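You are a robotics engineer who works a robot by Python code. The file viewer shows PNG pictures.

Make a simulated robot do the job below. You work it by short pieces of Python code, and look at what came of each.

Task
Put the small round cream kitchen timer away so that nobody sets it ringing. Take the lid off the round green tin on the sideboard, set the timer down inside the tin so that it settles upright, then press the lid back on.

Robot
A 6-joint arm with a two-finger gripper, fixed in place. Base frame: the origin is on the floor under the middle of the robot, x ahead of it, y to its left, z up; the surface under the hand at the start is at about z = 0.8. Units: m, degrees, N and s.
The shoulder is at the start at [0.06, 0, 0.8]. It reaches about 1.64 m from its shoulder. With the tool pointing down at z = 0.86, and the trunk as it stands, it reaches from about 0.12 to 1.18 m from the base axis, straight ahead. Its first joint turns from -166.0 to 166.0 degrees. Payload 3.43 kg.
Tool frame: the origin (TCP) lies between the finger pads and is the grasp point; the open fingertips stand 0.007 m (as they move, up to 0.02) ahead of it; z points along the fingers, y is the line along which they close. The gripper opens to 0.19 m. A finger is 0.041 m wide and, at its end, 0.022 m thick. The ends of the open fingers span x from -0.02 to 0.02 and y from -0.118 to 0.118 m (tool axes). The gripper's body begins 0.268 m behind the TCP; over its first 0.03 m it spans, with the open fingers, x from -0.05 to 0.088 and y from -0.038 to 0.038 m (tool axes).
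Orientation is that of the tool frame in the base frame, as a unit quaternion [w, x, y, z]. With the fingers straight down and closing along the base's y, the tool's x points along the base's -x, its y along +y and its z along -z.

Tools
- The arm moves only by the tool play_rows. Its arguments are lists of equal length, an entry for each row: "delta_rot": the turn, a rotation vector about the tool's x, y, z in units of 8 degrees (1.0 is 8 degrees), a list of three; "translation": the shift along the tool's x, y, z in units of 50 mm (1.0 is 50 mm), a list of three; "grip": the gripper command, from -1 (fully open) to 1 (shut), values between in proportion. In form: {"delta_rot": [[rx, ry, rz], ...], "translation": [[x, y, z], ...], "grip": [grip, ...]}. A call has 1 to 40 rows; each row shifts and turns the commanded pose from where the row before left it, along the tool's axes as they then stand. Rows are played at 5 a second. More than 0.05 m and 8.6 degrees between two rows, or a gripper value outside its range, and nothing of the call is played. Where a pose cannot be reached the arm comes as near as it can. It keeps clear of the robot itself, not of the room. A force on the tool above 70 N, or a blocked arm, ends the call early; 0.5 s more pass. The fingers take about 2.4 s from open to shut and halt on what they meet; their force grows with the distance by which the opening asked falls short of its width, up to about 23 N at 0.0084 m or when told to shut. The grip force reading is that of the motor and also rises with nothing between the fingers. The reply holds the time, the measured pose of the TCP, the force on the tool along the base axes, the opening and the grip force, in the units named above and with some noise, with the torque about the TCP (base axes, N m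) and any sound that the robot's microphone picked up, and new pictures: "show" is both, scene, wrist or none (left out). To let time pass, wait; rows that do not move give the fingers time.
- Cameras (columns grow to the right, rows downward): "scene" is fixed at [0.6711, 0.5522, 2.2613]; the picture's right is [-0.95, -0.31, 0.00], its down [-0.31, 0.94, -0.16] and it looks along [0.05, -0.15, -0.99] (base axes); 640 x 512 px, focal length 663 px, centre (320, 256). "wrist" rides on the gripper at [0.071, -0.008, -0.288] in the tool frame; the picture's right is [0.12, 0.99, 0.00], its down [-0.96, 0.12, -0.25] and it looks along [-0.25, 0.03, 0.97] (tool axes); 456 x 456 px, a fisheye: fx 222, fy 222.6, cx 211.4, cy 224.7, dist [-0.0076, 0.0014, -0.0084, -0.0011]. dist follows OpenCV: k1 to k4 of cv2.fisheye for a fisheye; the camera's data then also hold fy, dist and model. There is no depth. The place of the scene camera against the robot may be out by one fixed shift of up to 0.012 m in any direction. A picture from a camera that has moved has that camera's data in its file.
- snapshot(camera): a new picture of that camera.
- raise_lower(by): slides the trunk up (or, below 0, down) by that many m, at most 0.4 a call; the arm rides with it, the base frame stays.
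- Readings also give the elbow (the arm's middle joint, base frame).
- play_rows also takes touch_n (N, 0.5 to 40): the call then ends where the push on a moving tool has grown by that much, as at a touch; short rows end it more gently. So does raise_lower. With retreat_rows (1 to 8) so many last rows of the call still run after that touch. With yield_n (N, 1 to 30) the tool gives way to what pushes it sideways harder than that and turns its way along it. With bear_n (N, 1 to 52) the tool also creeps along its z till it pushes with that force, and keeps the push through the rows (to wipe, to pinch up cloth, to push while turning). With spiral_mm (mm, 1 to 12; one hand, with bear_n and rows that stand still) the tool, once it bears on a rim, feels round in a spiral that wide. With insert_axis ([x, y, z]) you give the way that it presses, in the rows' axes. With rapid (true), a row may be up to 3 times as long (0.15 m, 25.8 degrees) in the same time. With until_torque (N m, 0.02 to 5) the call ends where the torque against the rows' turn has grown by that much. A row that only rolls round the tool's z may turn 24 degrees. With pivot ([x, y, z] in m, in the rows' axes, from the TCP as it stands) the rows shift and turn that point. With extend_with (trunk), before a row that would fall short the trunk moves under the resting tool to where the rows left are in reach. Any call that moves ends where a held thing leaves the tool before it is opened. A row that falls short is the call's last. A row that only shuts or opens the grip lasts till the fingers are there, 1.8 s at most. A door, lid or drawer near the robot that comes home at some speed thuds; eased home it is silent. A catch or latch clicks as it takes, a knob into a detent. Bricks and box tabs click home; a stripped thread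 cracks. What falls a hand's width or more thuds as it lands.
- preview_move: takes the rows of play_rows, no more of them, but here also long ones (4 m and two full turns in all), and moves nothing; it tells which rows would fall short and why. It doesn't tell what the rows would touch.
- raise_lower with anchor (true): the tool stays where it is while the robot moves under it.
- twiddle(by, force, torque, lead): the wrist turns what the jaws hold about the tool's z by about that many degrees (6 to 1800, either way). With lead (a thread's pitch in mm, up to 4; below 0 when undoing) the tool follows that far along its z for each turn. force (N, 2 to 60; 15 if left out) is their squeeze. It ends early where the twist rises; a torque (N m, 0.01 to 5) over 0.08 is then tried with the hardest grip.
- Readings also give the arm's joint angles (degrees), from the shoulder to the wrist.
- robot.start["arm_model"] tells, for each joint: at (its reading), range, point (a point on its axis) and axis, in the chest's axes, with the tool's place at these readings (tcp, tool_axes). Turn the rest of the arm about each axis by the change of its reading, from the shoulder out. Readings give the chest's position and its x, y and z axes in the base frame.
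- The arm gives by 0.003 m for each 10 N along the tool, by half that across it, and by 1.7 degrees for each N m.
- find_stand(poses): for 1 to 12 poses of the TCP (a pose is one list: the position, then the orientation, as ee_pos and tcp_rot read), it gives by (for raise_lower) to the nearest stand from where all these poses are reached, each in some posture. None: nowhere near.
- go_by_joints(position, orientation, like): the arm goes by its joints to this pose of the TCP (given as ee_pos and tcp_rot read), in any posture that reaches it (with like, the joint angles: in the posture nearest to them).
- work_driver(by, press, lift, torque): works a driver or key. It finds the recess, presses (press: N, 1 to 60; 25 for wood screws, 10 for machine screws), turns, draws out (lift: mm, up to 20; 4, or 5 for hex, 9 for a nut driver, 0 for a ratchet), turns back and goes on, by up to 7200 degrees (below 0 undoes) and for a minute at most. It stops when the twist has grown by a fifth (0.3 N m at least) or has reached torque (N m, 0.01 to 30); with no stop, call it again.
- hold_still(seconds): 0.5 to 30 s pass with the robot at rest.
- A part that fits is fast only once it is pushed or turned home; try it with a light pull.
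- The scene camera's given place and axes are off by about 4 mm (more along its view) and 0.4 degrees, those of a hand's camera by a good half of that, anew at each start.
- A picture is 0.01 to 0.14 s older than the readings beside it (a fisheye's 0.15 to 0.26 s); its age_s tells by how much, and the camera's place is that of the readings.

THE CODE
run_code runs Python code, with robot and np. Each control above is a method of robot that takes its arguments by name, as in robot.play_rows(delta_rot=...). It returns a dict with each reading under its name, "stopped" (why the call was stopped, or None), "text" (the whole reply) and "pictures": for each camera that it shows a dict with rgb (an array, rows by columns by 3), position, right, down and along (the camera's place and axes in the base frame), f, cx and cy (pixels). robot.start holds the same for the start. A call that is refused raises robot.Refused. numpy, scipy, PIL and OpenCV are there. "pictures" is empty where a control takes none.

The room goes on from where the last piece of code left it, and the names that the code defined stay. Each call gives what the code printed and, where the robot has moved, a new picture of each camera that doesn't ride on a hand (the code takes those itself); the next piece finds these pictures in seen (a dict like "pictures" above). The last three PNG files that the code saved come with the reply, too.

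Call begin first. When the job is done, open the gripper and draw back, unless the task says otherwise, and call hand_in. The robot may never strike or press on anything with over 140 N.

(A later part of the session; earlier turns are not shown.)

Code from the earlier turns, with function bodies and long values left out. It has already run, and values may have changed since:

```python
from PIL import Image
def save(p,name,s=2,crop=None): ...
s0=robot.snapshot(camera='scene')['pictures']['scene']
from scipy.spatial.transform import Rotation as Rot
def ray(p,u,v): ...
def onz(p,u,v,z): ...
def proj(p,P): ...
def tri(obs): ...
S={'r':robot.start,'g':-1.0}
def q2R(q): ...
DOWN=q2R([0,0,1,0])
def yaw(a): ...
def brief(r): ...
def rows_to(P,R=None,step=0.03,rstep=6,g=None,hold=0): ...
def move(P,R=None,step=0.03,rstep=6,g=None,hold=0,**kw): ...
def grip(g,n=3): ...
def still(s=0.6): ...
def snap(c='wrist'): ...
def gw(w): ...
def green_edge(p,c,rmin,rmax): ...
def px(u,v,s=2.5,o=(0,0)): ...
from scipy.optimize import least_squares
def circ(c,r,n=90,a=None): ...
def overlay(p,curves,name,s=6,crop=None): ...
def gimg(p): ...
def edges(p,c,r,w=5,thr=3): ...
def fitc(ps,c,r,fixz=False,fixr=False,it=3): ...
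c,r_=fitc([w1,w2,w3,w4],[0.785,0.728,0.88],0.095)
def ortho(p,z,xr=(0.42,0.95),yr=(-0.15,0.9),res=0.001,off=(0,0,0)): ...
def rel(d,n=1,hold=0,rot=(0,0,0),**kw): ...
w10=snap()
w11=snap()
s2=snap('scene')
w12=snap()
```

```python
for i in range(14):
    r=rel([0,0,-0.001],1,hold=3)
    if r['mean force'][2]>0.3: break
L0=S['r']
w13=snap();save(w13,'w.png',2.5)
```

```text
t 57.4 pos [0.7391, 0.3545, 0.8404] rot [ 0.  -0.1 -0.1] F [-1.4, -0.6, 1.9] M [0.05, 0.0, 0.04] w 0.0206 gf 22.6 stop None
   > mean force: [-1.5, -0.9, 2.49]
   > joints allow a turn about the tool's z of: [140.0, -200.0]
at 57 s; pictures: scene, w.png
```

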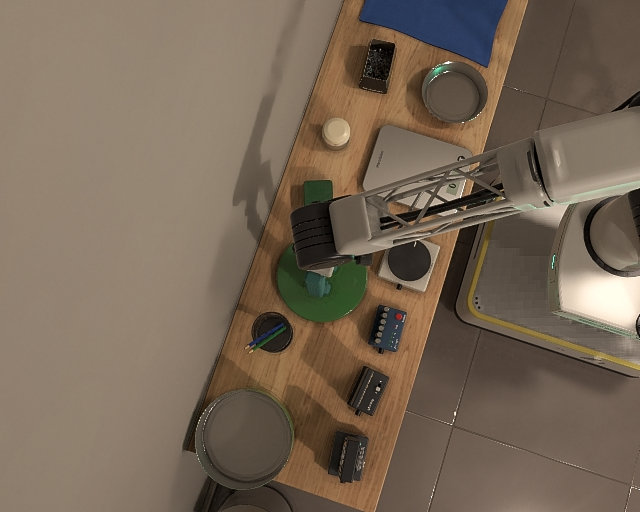

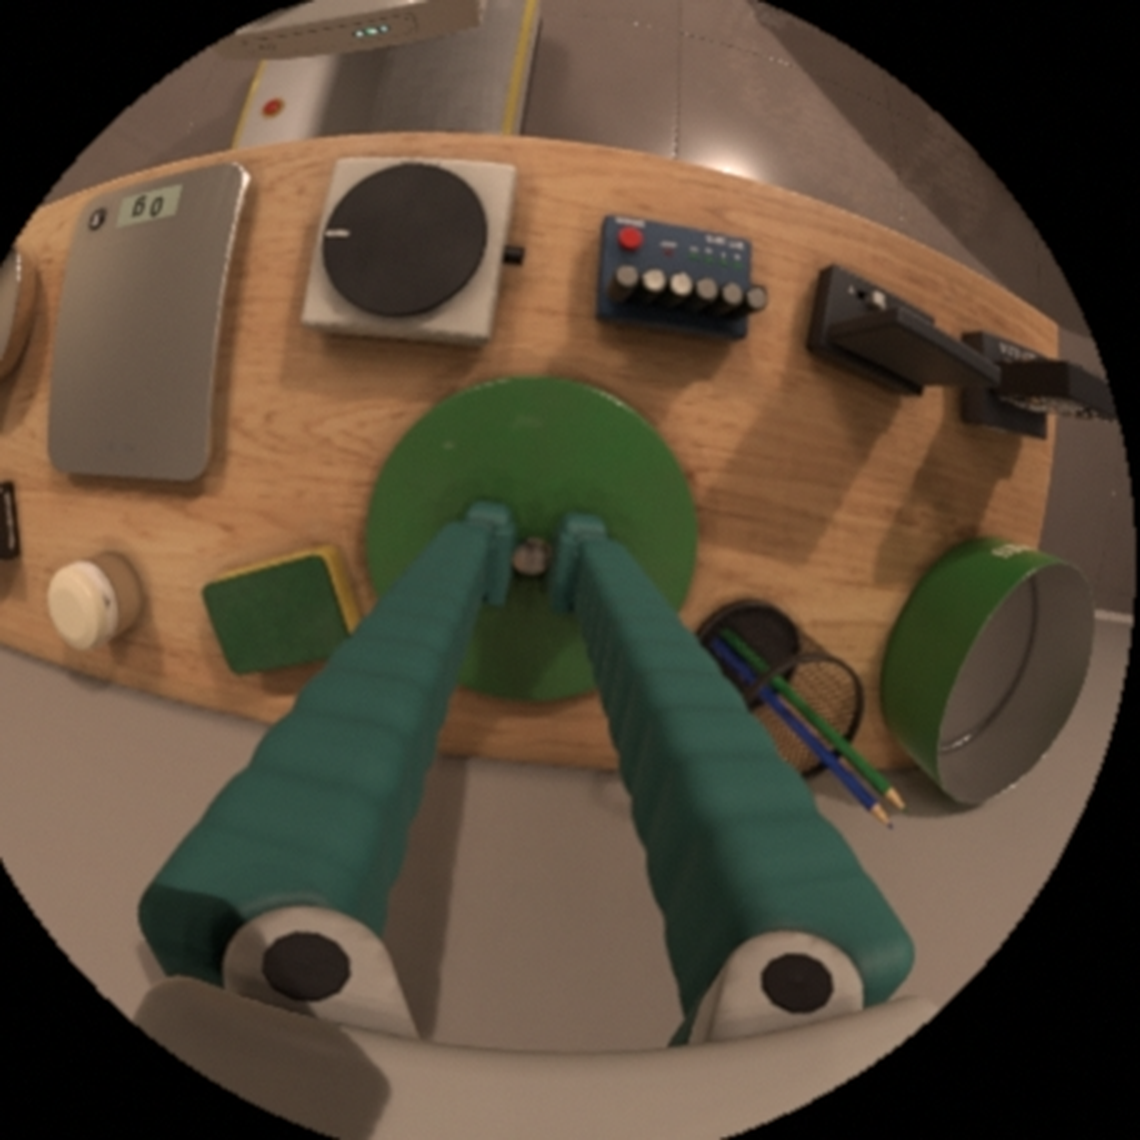

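```python
grip(gw(0.04),4)
move([0.7393,0.3545,0.90],DOWN,step=0.012);still()
w14=snap()
cl,rl=fitc([w14],[0.739,0.3555,0.819],r_,fixz=True)
move([0.74,0.35,1.0],DOWN,step=0.025)
move([0.78,0.05,0.98],DOWN,step=0.03,g=gw(0.11));still()
w15=snap();save(w15,'w.png',2.5)
R=Rot.from_euler('y',-35,degrees=True)*DOWN
print(robot.preview_move(**rows_to([0.78,0.04,0.93],R))['text'])
```

```text
t 58.8 pos [0.7392, 0.357, 0.8381] rot [-0.1 -0.1  0.3] F [-0.3, 0.4, 0.2] M [0.05, 0.02, 0.02] w 0.0403 gf 0.1 stop None
   > mean force: [-0.14, 0.13, 0.83]
   > joints allow a turn about the tool's z of: [140.0, -200.0]
t 61.1 pos [0.7406, 0.3542, 0.8997] rot [-0.2  0.3 -0.1] F [0.0, 0.8, 0.1] M [-0.02, 0.0, 0.03] w 0.0403 gf 0.1 stop None
   > joints allow a turn about the tool's z of: [140.0, -200.0]
t 61.7 pos [0.7406, 0.3542, 0.8998] rot [-0.1  0.2 -0.1] F [-0.5, -0.6, 0.0] M [-0.02, -0.01, 0.01] w 0.0403 gf 0.1 stop None
   > mean force: [0.09, 0.19, -0.17]
fit [0.7386 0.3578 0.819 ] 0.0973 [71] mad 0.00012
t 63.2 pos [0.741, 0.3493, 1.0004] rot [ 0.1  0.  -0.1] F [-0.9, -0.9, -0.2] M [0.02, 0.02, 0.01] w 0.0403 gf 0.0 stop None
   > joints allow a turn about the tool's z of: [140.0, -200.0]
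t 65.8 pos [0.7793, 0.049, 0.9791] rot [ 0.6 -0.1  0. ] F [0.3, -0.6, -0.2] M [-0.03, -0.02, -0.01] w 0.1094 gf 0.1 stop None
   > joints allow a turn about the tool's z of: [160.0, -170.0]
t 66.4 pos [0.7783, 0.0503, 0.98] rot [ 0.1  0.  -0.1] F [0.8, 0.2, 0.2] M [-0.03, -0.01, 0.02] w 0.1094 gf 0.0 stop None
   > mean force: [0.19, 0.2, 0.13]
every row is in reach
at 66 s; pictures: scene, w.png
```

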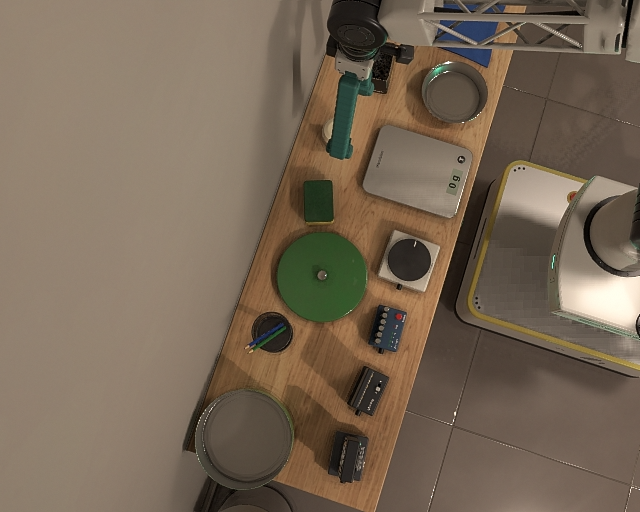

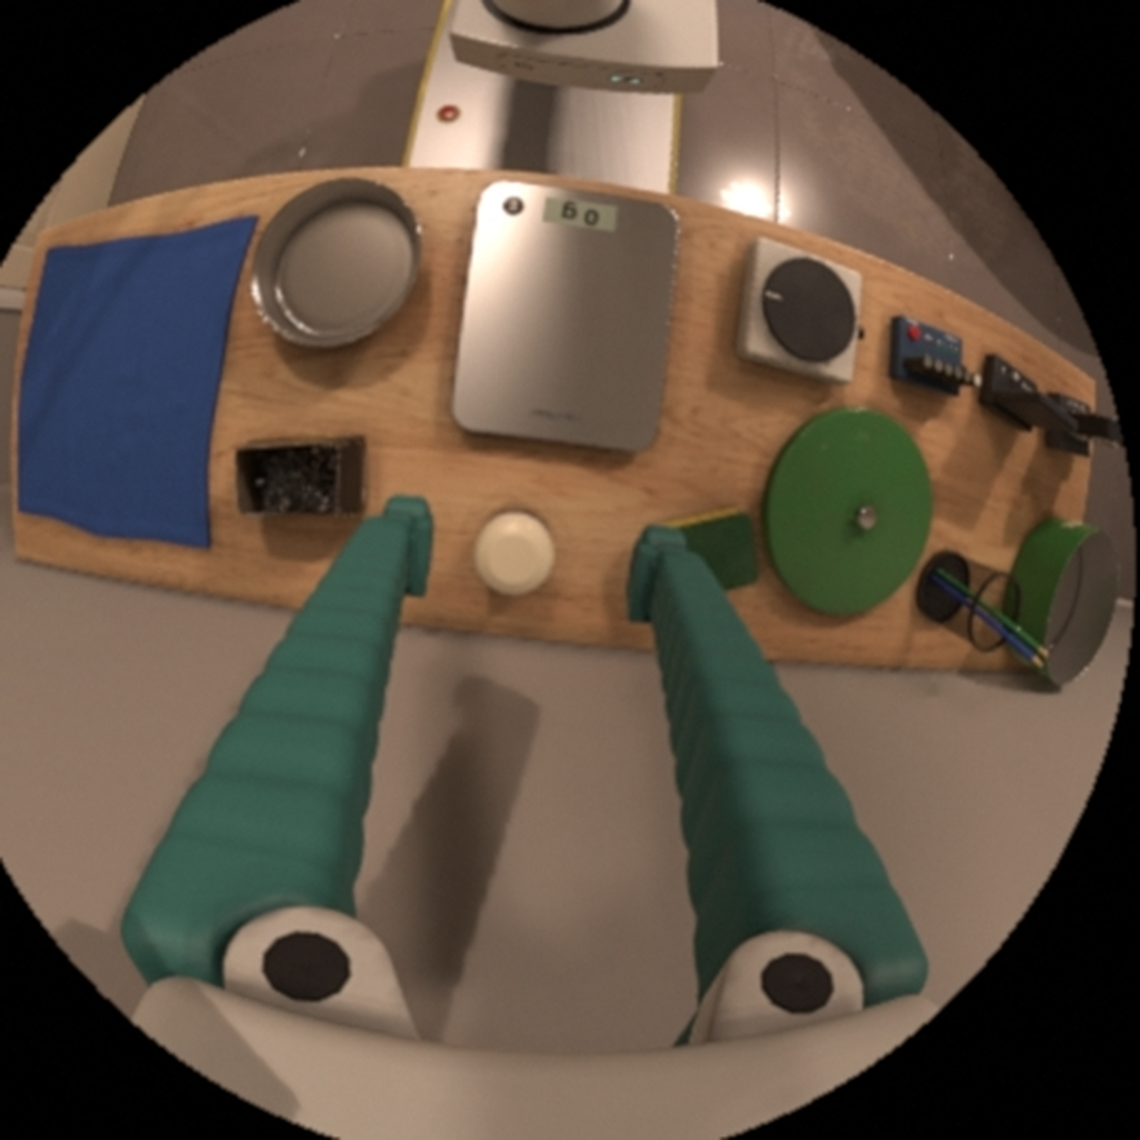

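```python
R=Rot.from_euler('y',-45,degrees=True)*DOWN
t=robot.preview_move(**rows_to([0.77,0.04,0.92],R))['text'];print(t)
if 'every' in t:
    move([0.77,0.04,0.92],R,step=0.012);still()
    w16=snap();save(w16,'w.png',2.5)
    u,v=proj(w16,[0.81,0.04,0.83])[0].astype(int);save(w16,'w2.png',10,(u-45,v-45,u+45,v+45));print(u-45,v-45)
    u,v=proj(w13,[0.81,0.04,0.83])[0].astype(int);save(w13,'w3.png',10,(max(0,u-40),v-40,u+40,v+40));print(max(0,u-40),v-40)
```

```text
would fall short: row 8 (row 8: the arm can't take that pose from this posture; short by 0.005 m and 4.0 degrees; another posture of the arm reaches the last pose; with extend_with the robot looks for a place from which the rows are in reach)
at 66 s; pictures: scene
```

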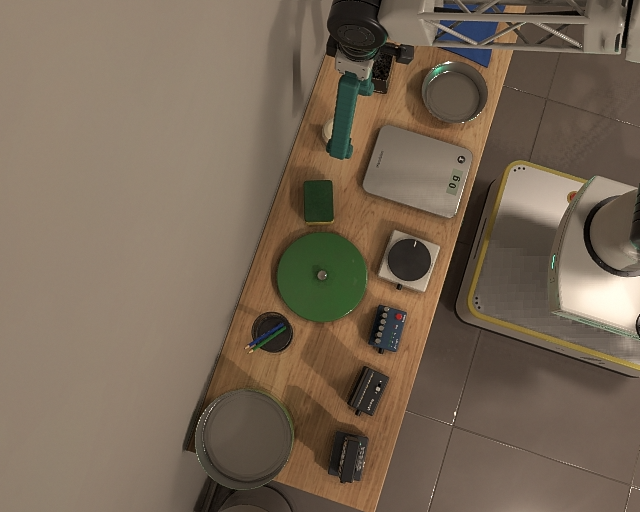

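```python
R=Rot.from_euler('y',-35,degrees=True)*DOWN
move([0.785,0.04,0.925],R,step=0.012,rstep=4);still()
w16=snap();save(w16,'w.png',2.5)
u,v=proj(w16,[0.81,0.04,0.83])[0].astype(int);save(w16,'w2.png',10,(u-45,v-45,u+45,v+45));print(u-45,v-45)
u,v=proj(w13,[0.81,0.04,0.83])[0].astype(int);save(w13,'w3.png',10,(max(0,u-40),v-40,u+40,v+40));print(max(0,u-40),v-40)
```

```text
t 68.7 pos [0.7869, 0.0392, 0.9245] rot [ -0.2 -35.    0.1] F [0.5, 0.8, 0.8] M [0.0, -0.07, -0.01] w 0.1094 gf 0.0 stop None
   > joints allow a turn about the tool's z of: [160.0, -190.0]
t 69.3 pos [0.7869, 0.0392, 0.9246] rot [ -0.1 -34.9   0.1] F [0.9, 0.7, -0.8] M [-0.03, 0.0, 0.01] w 0.1094 gf 0.1 stop None
   > mean force: [-0.45, -0.02, 0.26]
168 145
0 199
at 69 s; pictures: scene, w.png, w2.png, w3.png
```

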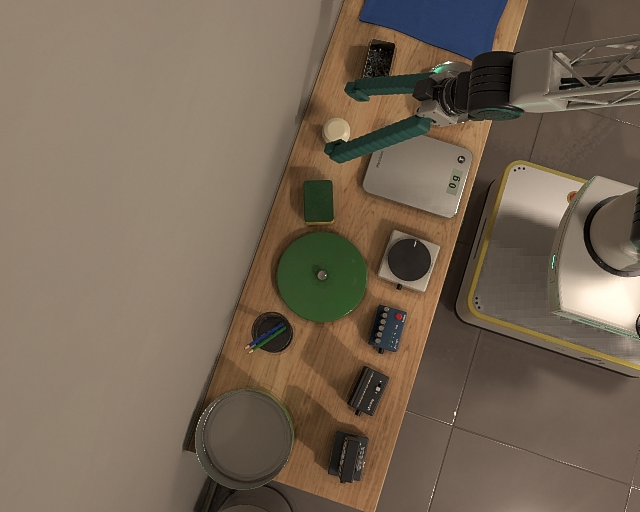

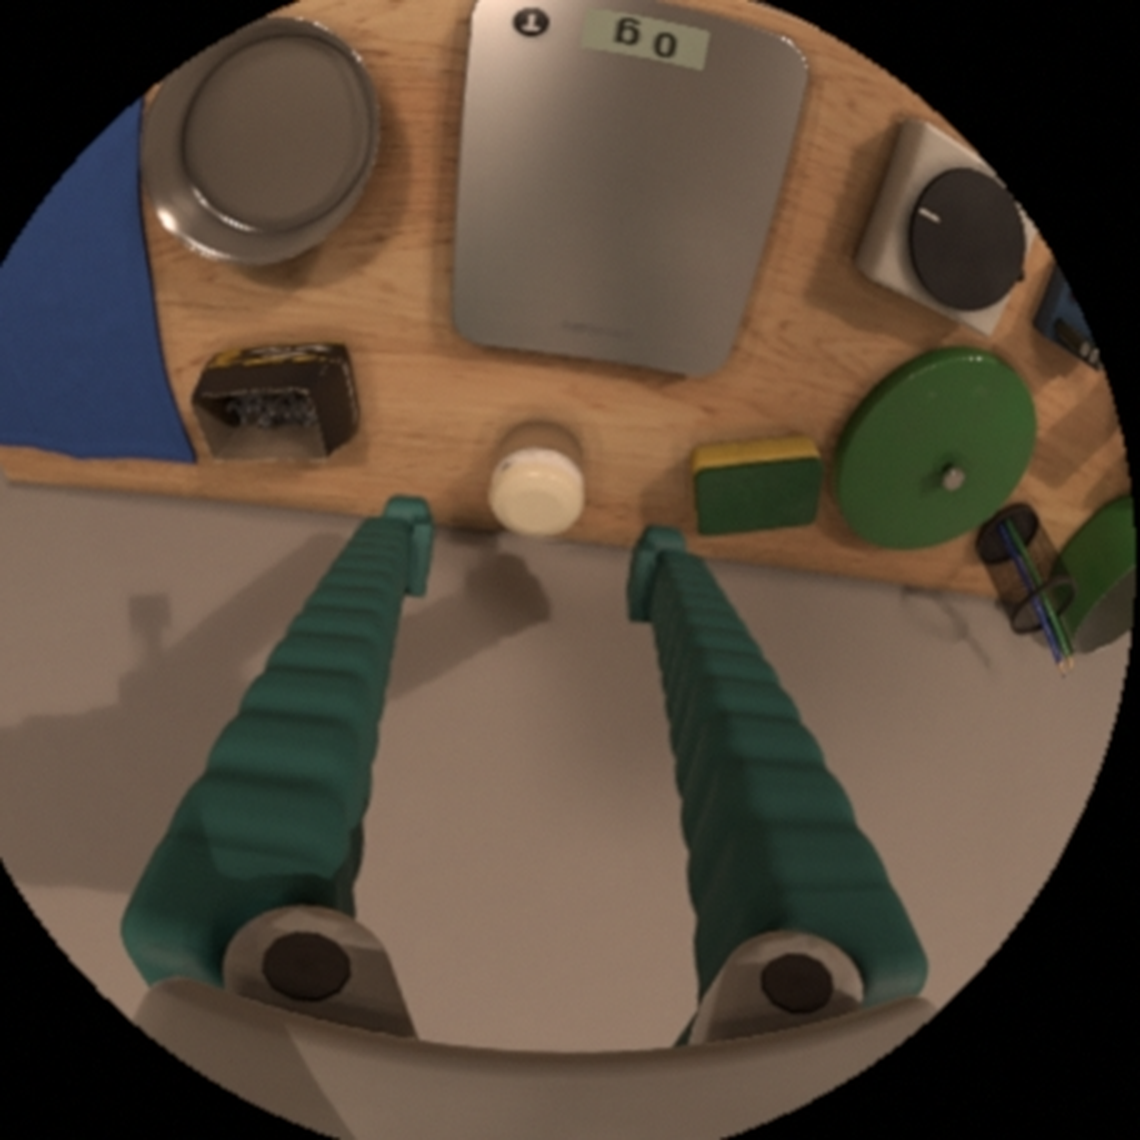

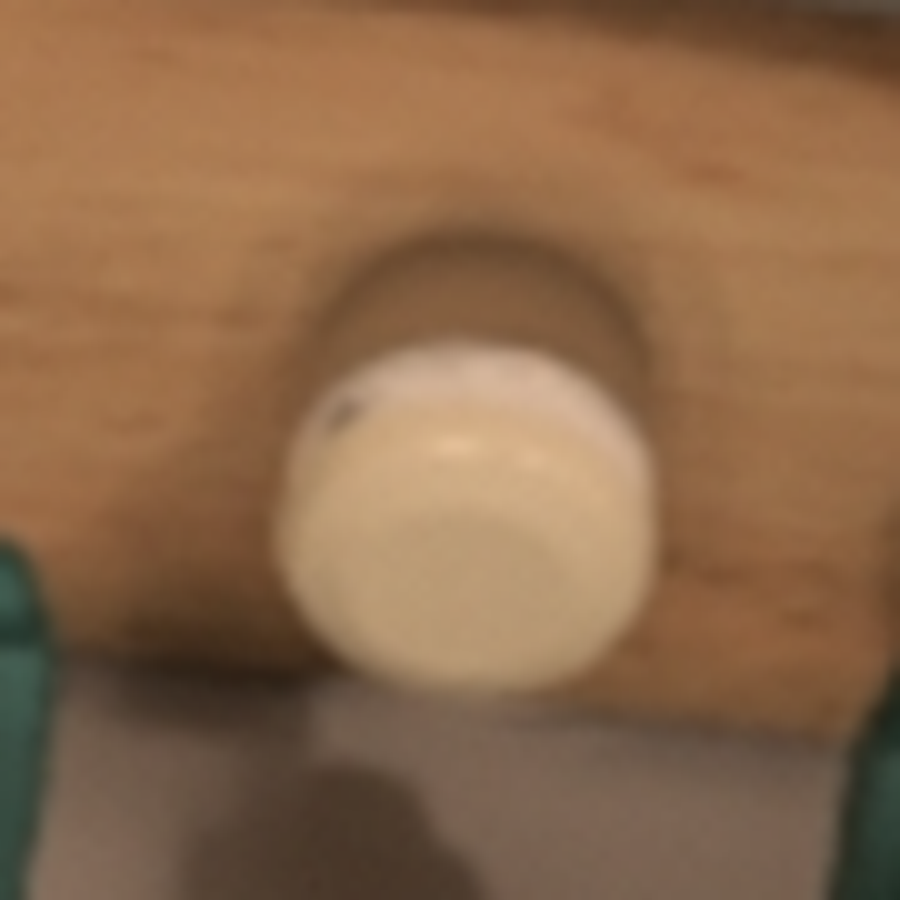

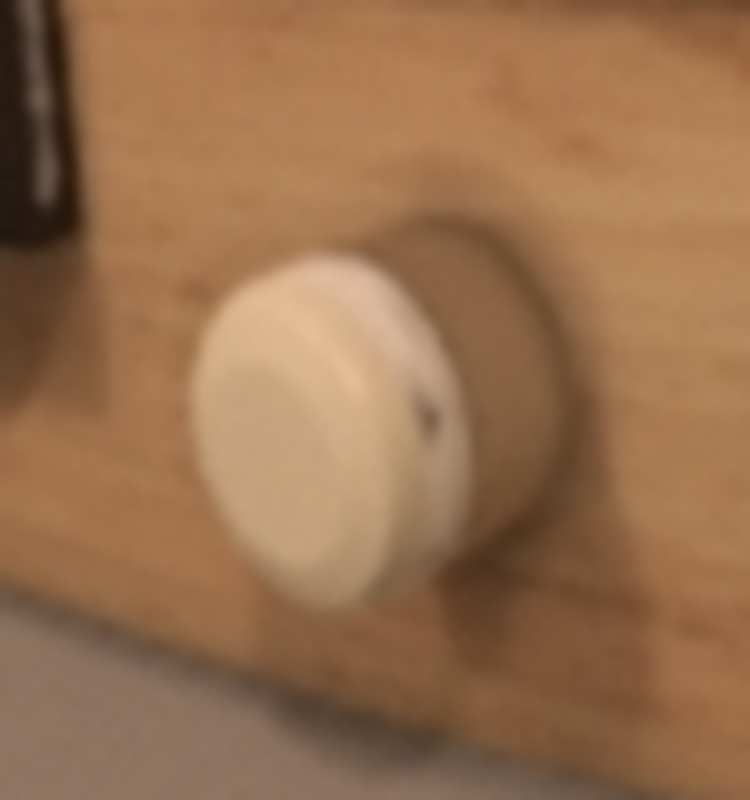

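```python
print('top',tri([(w16,*px(462,590,10,(168,145))),(w13,*px(277,465,10,(0,199))),(w15,*px(514,555))]))
def fitpts(obs,c,r,fixz=None):
    rays=[ray(p,u,v) for p,u,v in obs];O=np.array([a for a,b in rays]);D=np.array([b for a,b in rays])
    def f(x):
        z=x[2] if fixz is None else fixz
        Q=O+D*((z-O[:,2])/D[:,2])[:,None];return np.hypot(Q[:,0]-x[0],Q[:,1]-x[1])-x[3]
    s=least_squares(f,[*c,r]);print(s.x,abs(s.fun).max());return s.x
A=lambda L:[(w16,*px(u,v,10,(168,145))) for u,v in L]
B=lambda L:[(w13,*px(u,v,10,(0,199))) for u,v in L]
b=fitpts(A([(315,340),(380,265),(480,235),(580,265),(640,340)])+B([(390,230),(450,215),(520,260),(565,370),(560,470),(510,540)]),[0.81,0.04,0.8],0.03)
m=fitpts(A([(295,440),(360,370),(460,340),(560,362),(640,450)])+B([(300,258),(350,256),(420,320),(468,430),(465,530)]),[0.81,0.04,0.83],0.03)
cur=[circ(b[:3],b[3],40),circ(m[:3],m[3],40),circ([m[0],m[1],0.86],0.02,30)]
overlay(w16,cur,'a.png',10);overlay(w15,cur,'b.png',10);overlay(w13,cur,'c.png',10)
```

```text
top (array([0.8093, 0.0423, 0.8586]), [array([ 0.4, -1.5]), array([-1. , -0.7]), array([0.4, 1.8])])
[0.8124 0.0426 0.8024 0.0315] 0.002842922943791633
[0.8117 0.0421 0.833  0.0311] 0.0018067245531119443
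at 69 s; pictures: a.png, b.png, c.png
```

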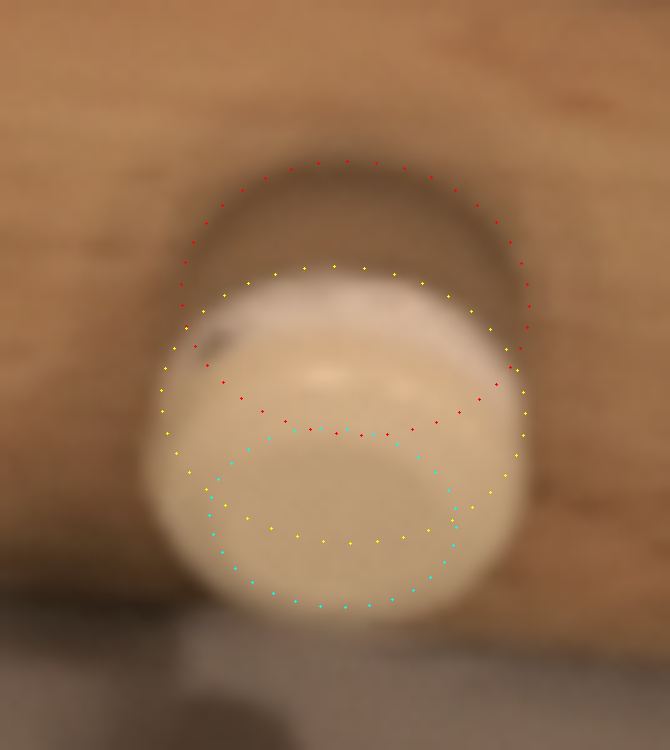

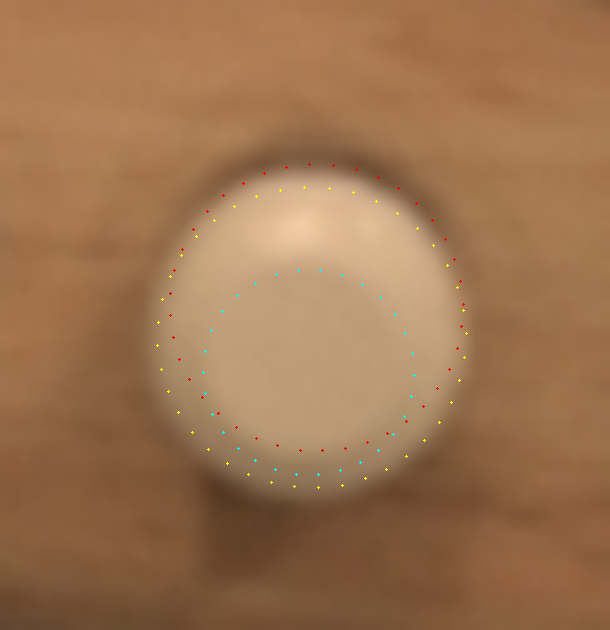

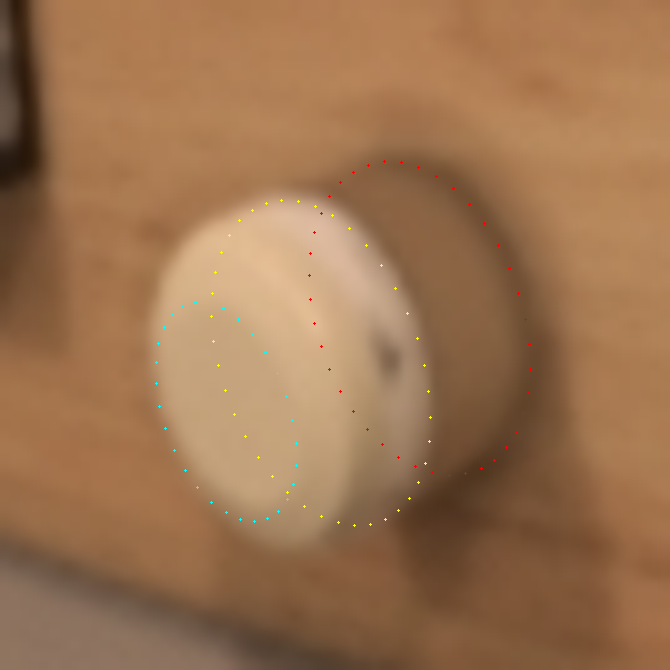

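```python
move([0.80,0.042,0.93],DOWN,step=0.012,rstep=4,g=gw(0.095))
move([0.811,0.042,0.90],DOWN,step=0.005,hold=2,touch_n=5);still()
w17=snap()
cur=[circ([0.811,0.042,0.845],0.031,40),circ([0.811,0.042,0.86],0.02,30)]
overlay(w17,cur,'a.png',8,(150,160,280,280))
```

```text
t 71.5 pos [0.7995, 0.0425, 0.9305] rot [0.2 0.  0. ] F [-1.0, -0.2, -0.5] M [-0.01, -0.01, -0.01] w 0.0946 gf 0.0 stop None
   > joints allow a turn about the tool's z of: [170.0, -170.0]
t 73.4 pos [0.8107, 0.0409, 0.8995] rot [-0.3  0.   0.1] F [-0.2, 0.1, 0.1] M [-0.02, 0.0, -0.03] w 0.0946 gf 0.1 stop None
   > mean force: [0.4, 0.1, -0.64]
   > joints allow a turn about the tool's z of: [170.0, -170.0]
t 74.0 pos [0.8107, 0.041, 0.8995] rot [-0.3  0.   0.1] F [-0.4, 0.9, -0.2] M [-0.03, 0.0, 0.02] w 0.0946 gf 0.0 stop None
   > mean force: [-0.15, 0.0, -0.43]
at 74 s; pictures: scene, a.png
```

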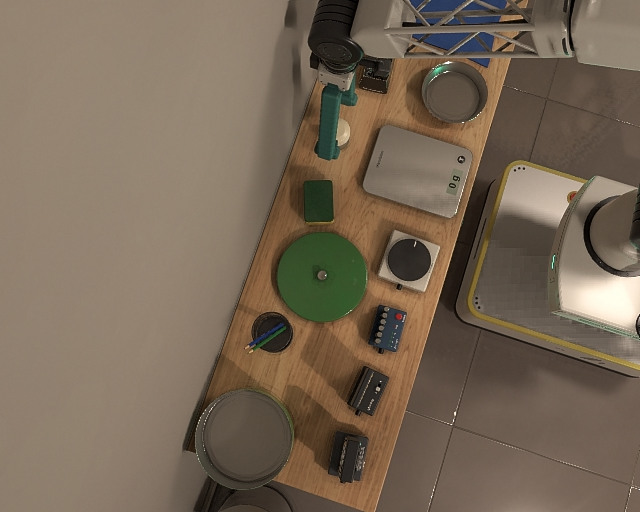

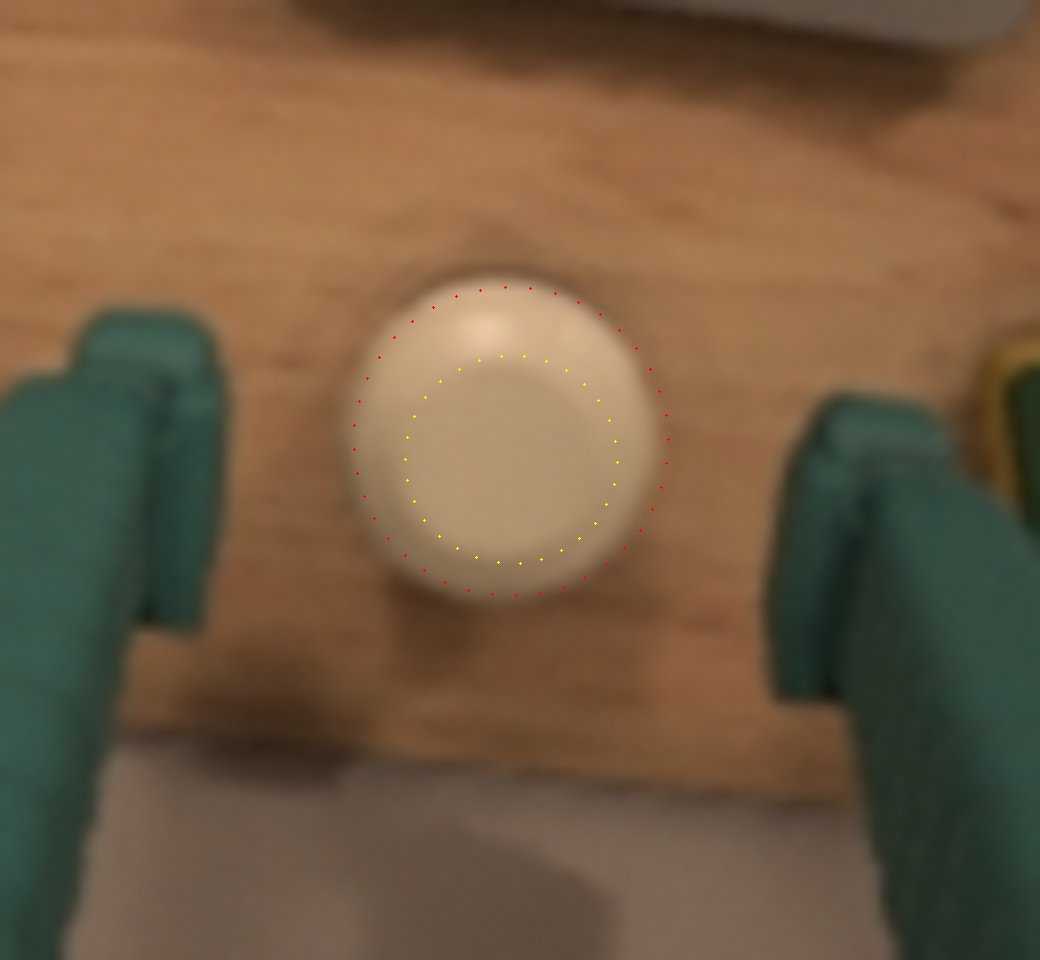

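```python
r=move([0.8105,0.0403,0.826],DOWN,step=0.004,hold=2,touch_n=4)
if r['stopped'] is None:
    grip(gw(0.07),3);grip(gw(0.055),5);still()
T0=S['r']
w18=snap();save(w18,'a.png',8,(150,160,280,280))
```

```text
t 78.4 pos [0.8104, 0.0407, 0.8251] rot [0.2 0.1 0.1] F [0.6, 0.5, 0.3] M [0.01, 0.02, -0.03] w 0.0946 gf 0.0 stop None
   > mean force: [0.41, -0.11, -0.02]
   > joints allow a turn about the tool's z of: [170.0, -170.0]
t 79.8 pos [0.8105, 0.0407, 0.825] rot [ 0.2 -0.2  0.2] F [0.4, -0.5, -0.7] M [0.02, -0.01, 0.02] w 0.0698 gf 0.1 stop None
   > mean force: [-0.01, -0.01, 0.07]
   > joints allow a turn about the tool's z of: [170.0, -170.0]
t 81.6 pos [0.8106, 0.0409, 0.825] rot [ 0.2 -0.2  0.2] F [0.9, -0.2, -0.3] M [-0.01, -0.01, 0.01] w 0.0629 gf 17.5 stop None
   > mean force: [0.06, 0.07, -0.12]
   > joints allow a turn about the tool's z of: [170.0, -170.0]
t 82.2 pos [0.8106, 0.0409, 0.825] rot [ 0.2 -0.2  0.2] F [0.1, 0.1, -0.6] M [0.01, 0.0, -0.01] w 0.0629 gf 17.5 stop None
   > mean force: [-0.33, -0.02, -0.2]
at 82 s; pictures: scene, a.png
```

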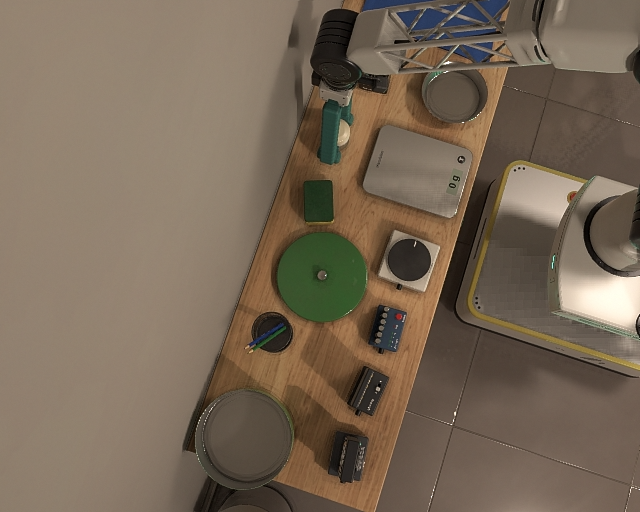

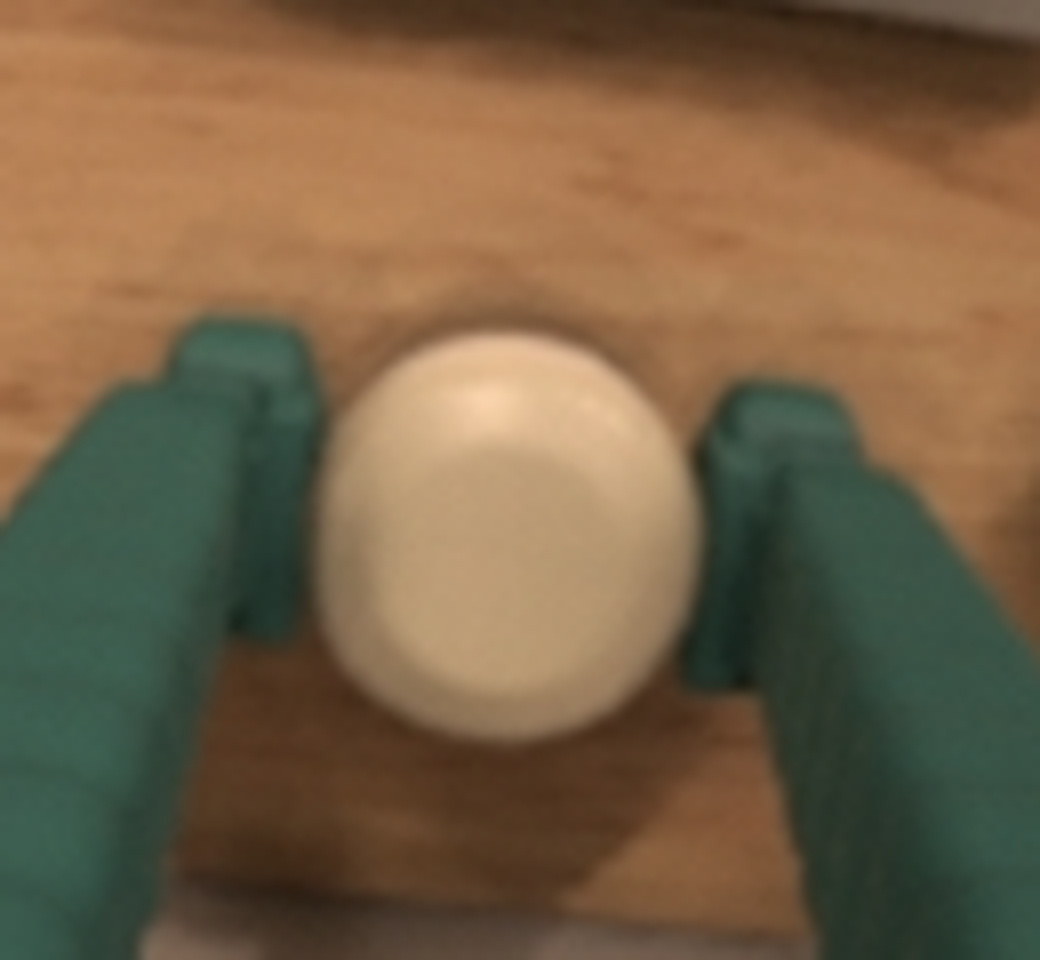

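```python
move([0.809,0.041,0.86],DOWN,step=0.005,hold=3)
move([0.76,0.06,1.03],DOWN,step=0.015,hold=2)
move([0.75,0.62,1.03],DOWN,step=0.025,hold=1)
move([0.78,0.72,1.0],DOWN,step=0.015,hold=2);still()
w19=snap()
overlay(w19,[circ([0.784,0.728,0.887],0.096),circ([0.784,0.728,0.803],0.094)],'a.png',7)
```

```text
t 84.5 pos [0.8096, 0.0411, 0.8596] rot [ 0.2  0.2 -0.5] F [0.5, -0.2, -1.5] M [-0.02, 0.04, 0.01] w 0.0629 gf 17.0 stop None
   > mean force: [-0.36, 0.04, -1.45]
   > joints allow a turn about the tool's z of: [170.0, -170.0]
t 87.6 pos [0.7608, 0.0608, 1.0278] rot [ 0.  -0.3  0. ] F [0.7, 0.7, 0.6] M [-0.02, 0.02, -0.03] w 0.054 gf 0.2 stop stopped in row 14: the held thing left the tool; the commanded pose is now the measured one
   > mean force: [-0.64, 0.63, 0.5]
   > joints allow a turn about the tool's z of: [160.0, -170.0]
   > heard: thud
   > stopped in row 14: the held thing left the tool; the commanded pose is now the measured one
t 92.8 pos [0.7475, 0.6192, 1.0314] rot [-0.1  0.   0.1] F [0.5, -0.4, 0.2] M [0.02, -0.02, -0.03] w 0.054 gf 0.1 stop None
   > joints allow a turn about the tool's z of: [130.0, -210.0]
t 95.1 pos [0.7796, 0.7207, 1.0] rot [0.  0.  0.1] F [-0.4, -0.6, 0.1] M [0.0, 0.02, -0.03] w 0.054 gf 0.0 stop None
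   > mean force: [0.01, -0.01, 0.29]
   > joints allow a turn about the tool's z of: [120.0, -210.0]
t 95.7 pos [0.7795, 0.7207, 1.0001] rot [ 0.1 -0.1  0.1] F [0.2, 0.0, 0.4] M [0.02, -0.02, 0.03] w 0.054 gf 0.1 stop None
   > mean force: [-0.08, -0.11, -0.63]
at 96 s; pictures: scene, a.png
```

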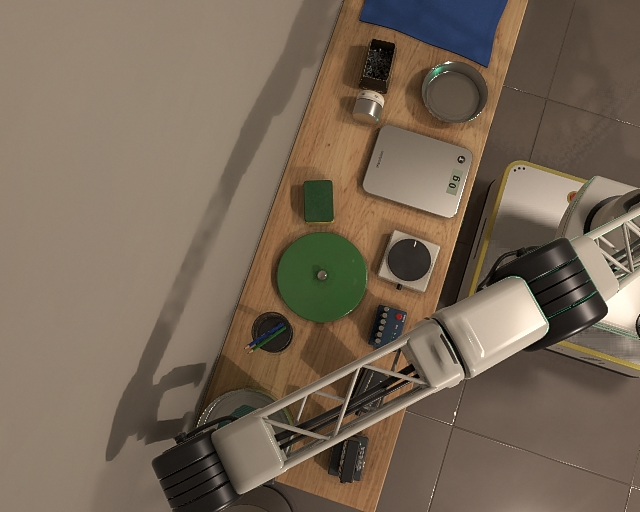

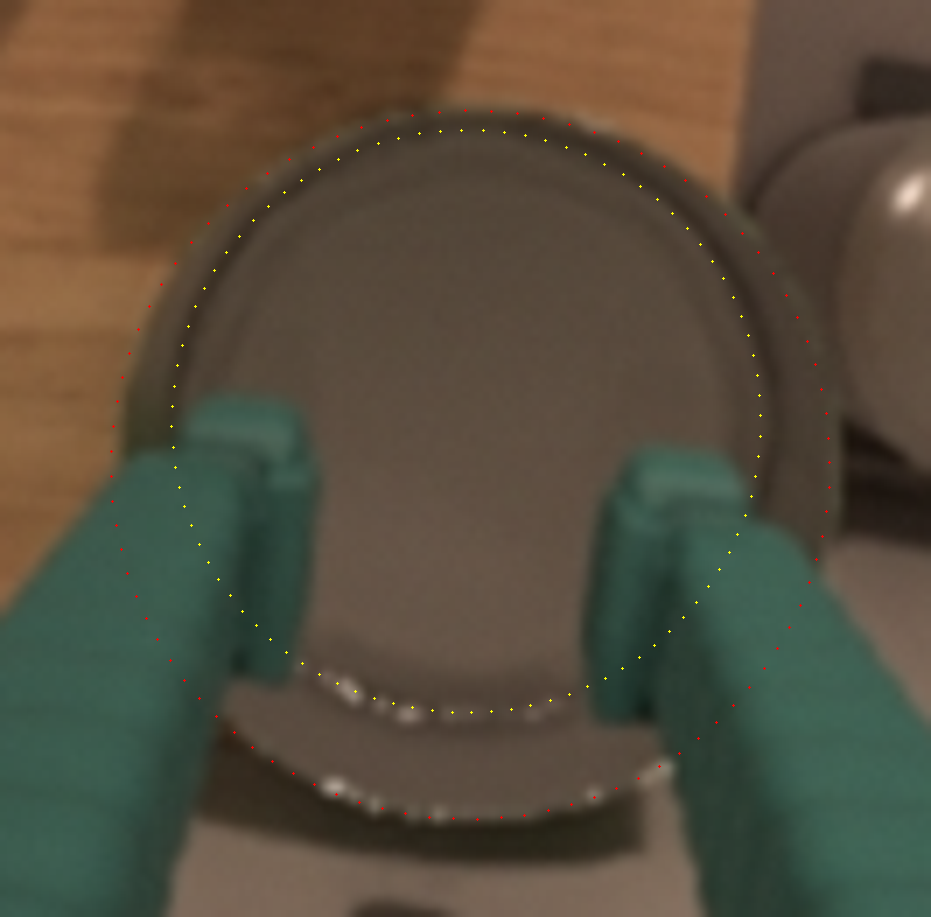

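```python
move([0.75,0.62,1.04],DOWN,step=0.025)
move([0.73,0.0,1.0],DOWN,step=0.035,g=gw(0.13));still()
w20=snap();save(w20,'w.png',2.5)
u,v=proj(w20,[0.75,-0.04,0.83])[0].astype(int);save(w20,'w2.png',9,(u-55,v-55,u+55,v+55));print(u-55,v-55)
s3=seen['scene']
a=Image.fromarray(np.hstack([np.asarray(p['rgb'])[20:170,320:430] for p in (s0,s3)]).astype(np.uint8));a.resize((a.width*6,a.height*6),Image.LANCZOS).save('s.png')
```

```text
t 97.2 pos [0.7518, 0.6194, 1.04] rot [ 0.2 -0.2  0.1] F [-0.6, 0.4, 0.0] M [-0.03, 0.03, 0.02] w 0.054 gf 0.0 stop None
   > joints allow a turn about the tool's z of: [130.0, -210.0]
t 101.4 pos [0.7267, 0.0006, 1.0013] rot [ 0.   0.3 -0.1] F [-0.2, 0.0, -0.4] M [0.0, -0.02, -0.01] w 0.1305 gf 0.0 stop None
   > joints allow a turn about the tool's z of: [170.0, -170.0]
t 102.0 pos [0.7268, 0.0011, 1.0013] rot [-0.1  0.3 -0.1] F [-0.3, -0.2, 0.7] M [0.01, -0.01, 0.0] w 0.1305 gf 0.1 stop None
   > mean force: [0.18, 0.0, 0.24]
135 157
at 102 s; pictures: scene, w.png, w2.png, s.png
```

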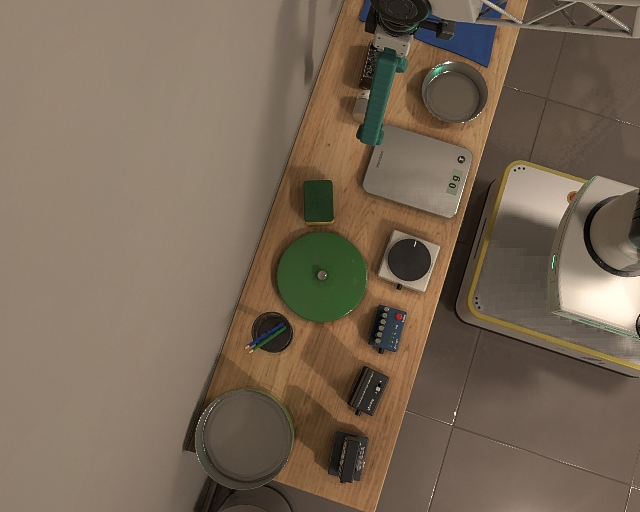

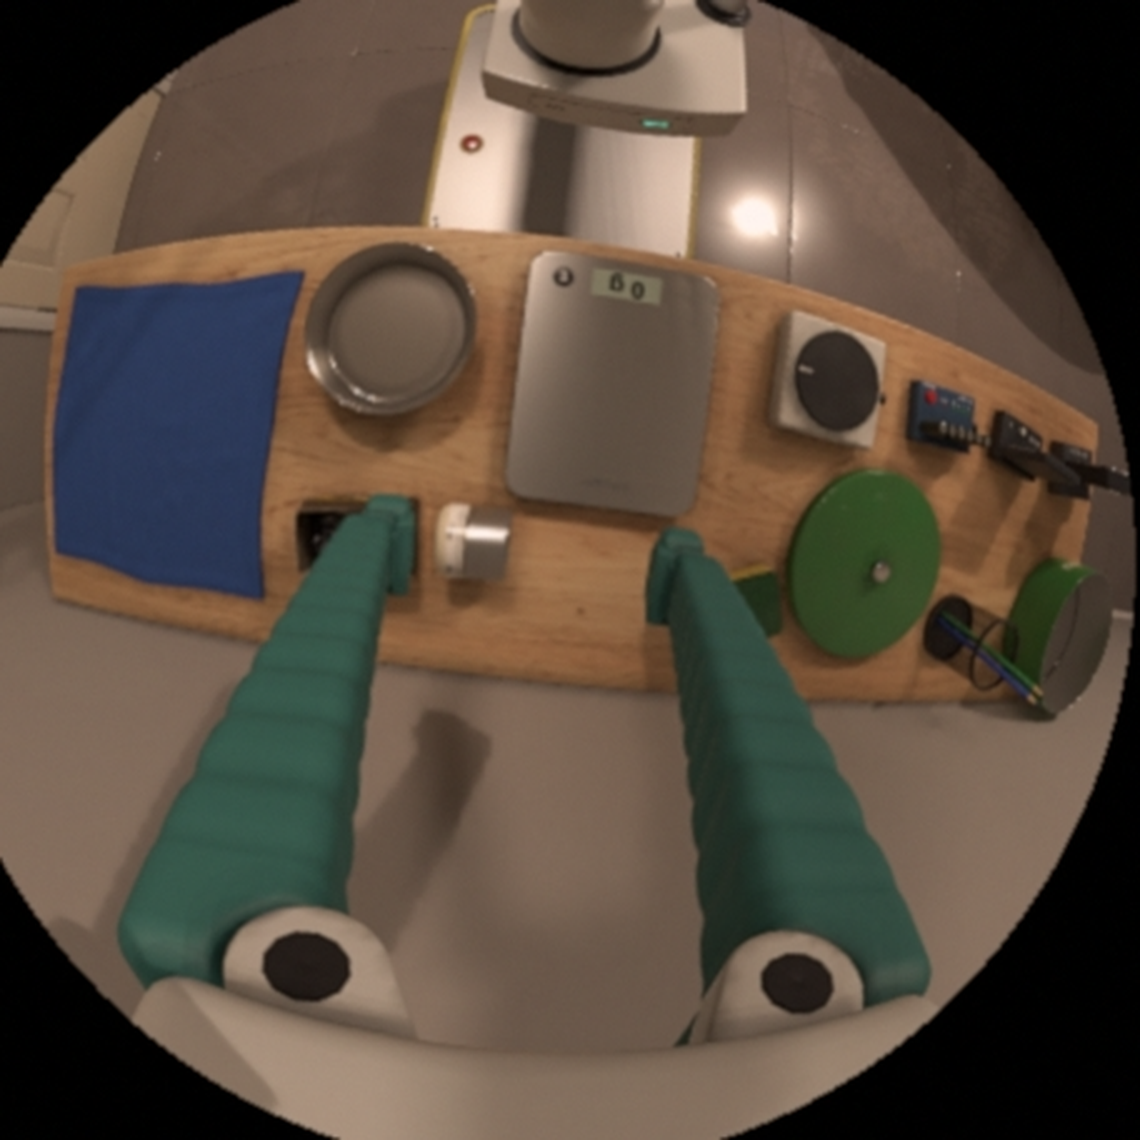

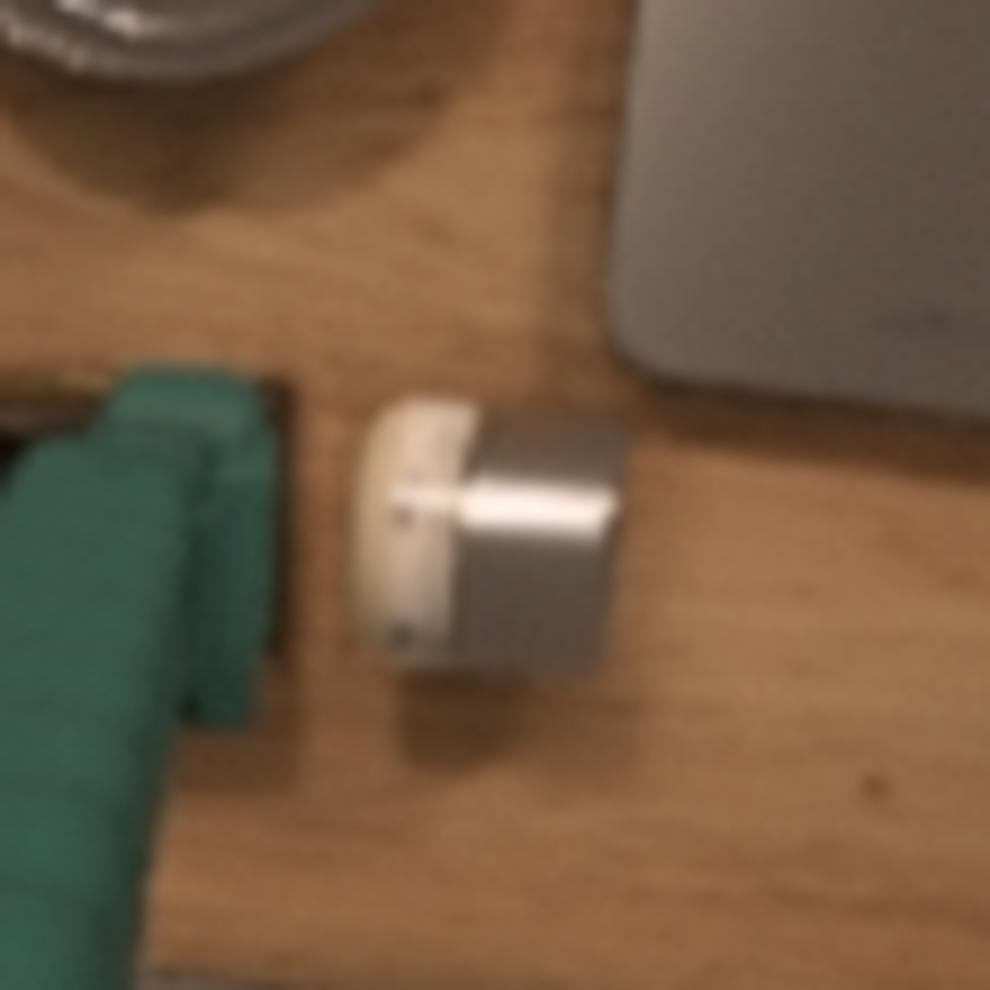

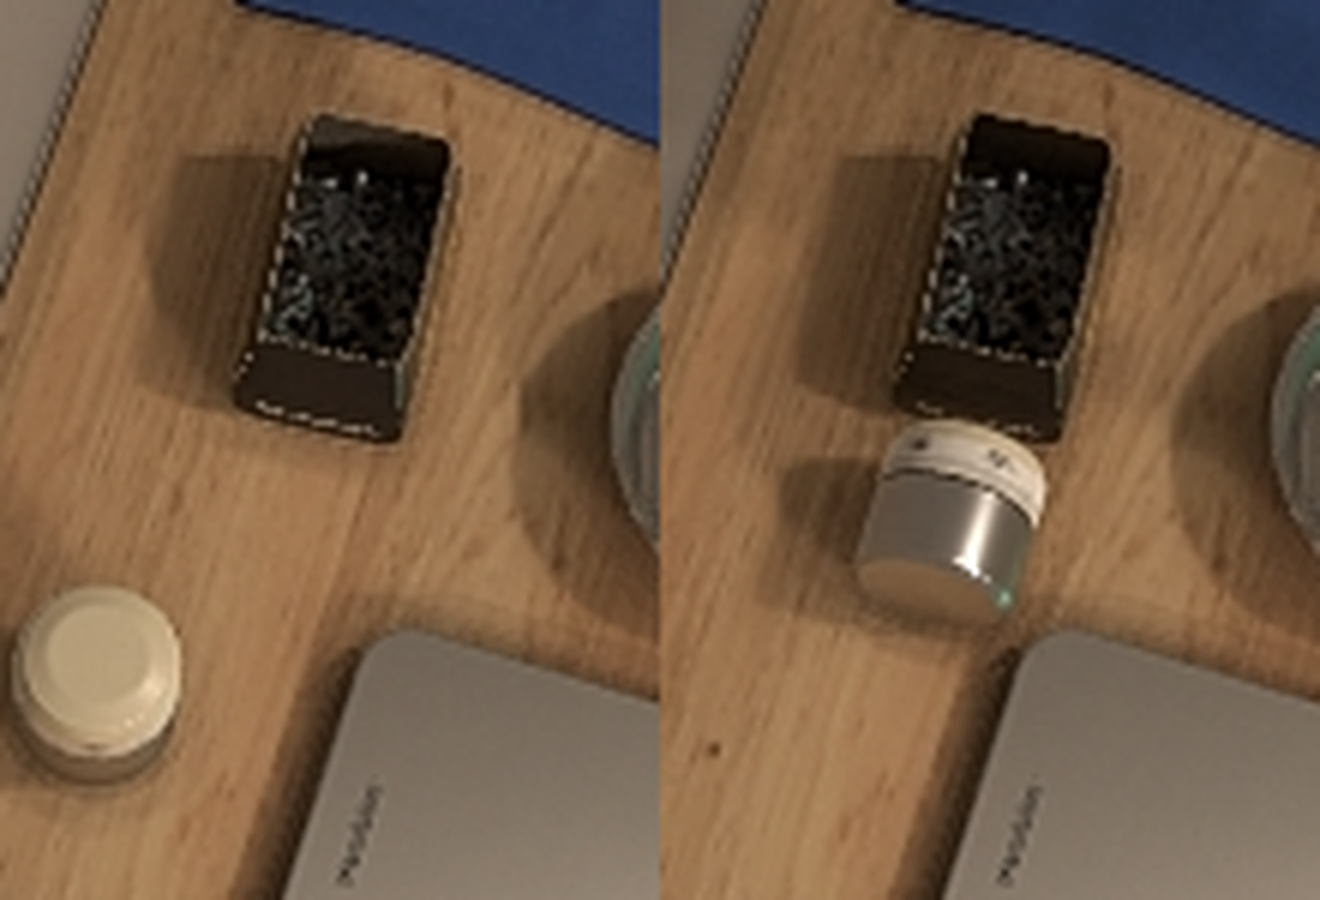

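```python
def ori(tilt,yw=90): return Rot.from_euler('x',tilt,degrees=True)*yaw(yw)
for yw in (90,-90):
    print(yw,ori(0,yw).apply([1,0,0]))
    for tl in (0,45,-45):
        print(tl,robot.preview_move(**rows_to([0.79,0.04,0.84],ori(tl,yw),step=0.03))['text'])
move([0.75,-0.04,0.96],ori(0,-90),g=gw(0.10));still()
w21=snap();save(w21,'w.png',2.5)
u,v=proj(w21,[0.75,-0.04,0.83])[0].astype(int);save(w21,'w2.png',9,(u-55,v-55,u+55,v+55));print(u-55,v-55)
```

```text
90 [-0. -1.  0.]
0 every row is in reach
45 every row is in reach
-45 every row is in reach
-90 [-0.  1.  0.]
0 every row is in reach
45 every row is in reach
-45 every row is in reach
t 105.5 pos [0.7506, -0.0417, 0.9604] rot [  0.1   0.1 -90.2] F [0.4, -0.1, 0.3] M [0.02, 0.04, -0.02] w 0.1003 gf 0.0 stop None
   > joints allow a turn about the tool's z of: [80.0, -260.0]
t 106.1 pos [0.7505, -0.0416, 0.9605] rot [  0.1   0.  -90. ] F [-0.3, -1.3, -1.1] M [0.02, 0.01, 0.0] w 0.1003 gf 0.0 stop None
   > mean force: [0.0, -0.11, 0.05]
156 151
at 106 s; pictures: scene, w.png, w2.png
```

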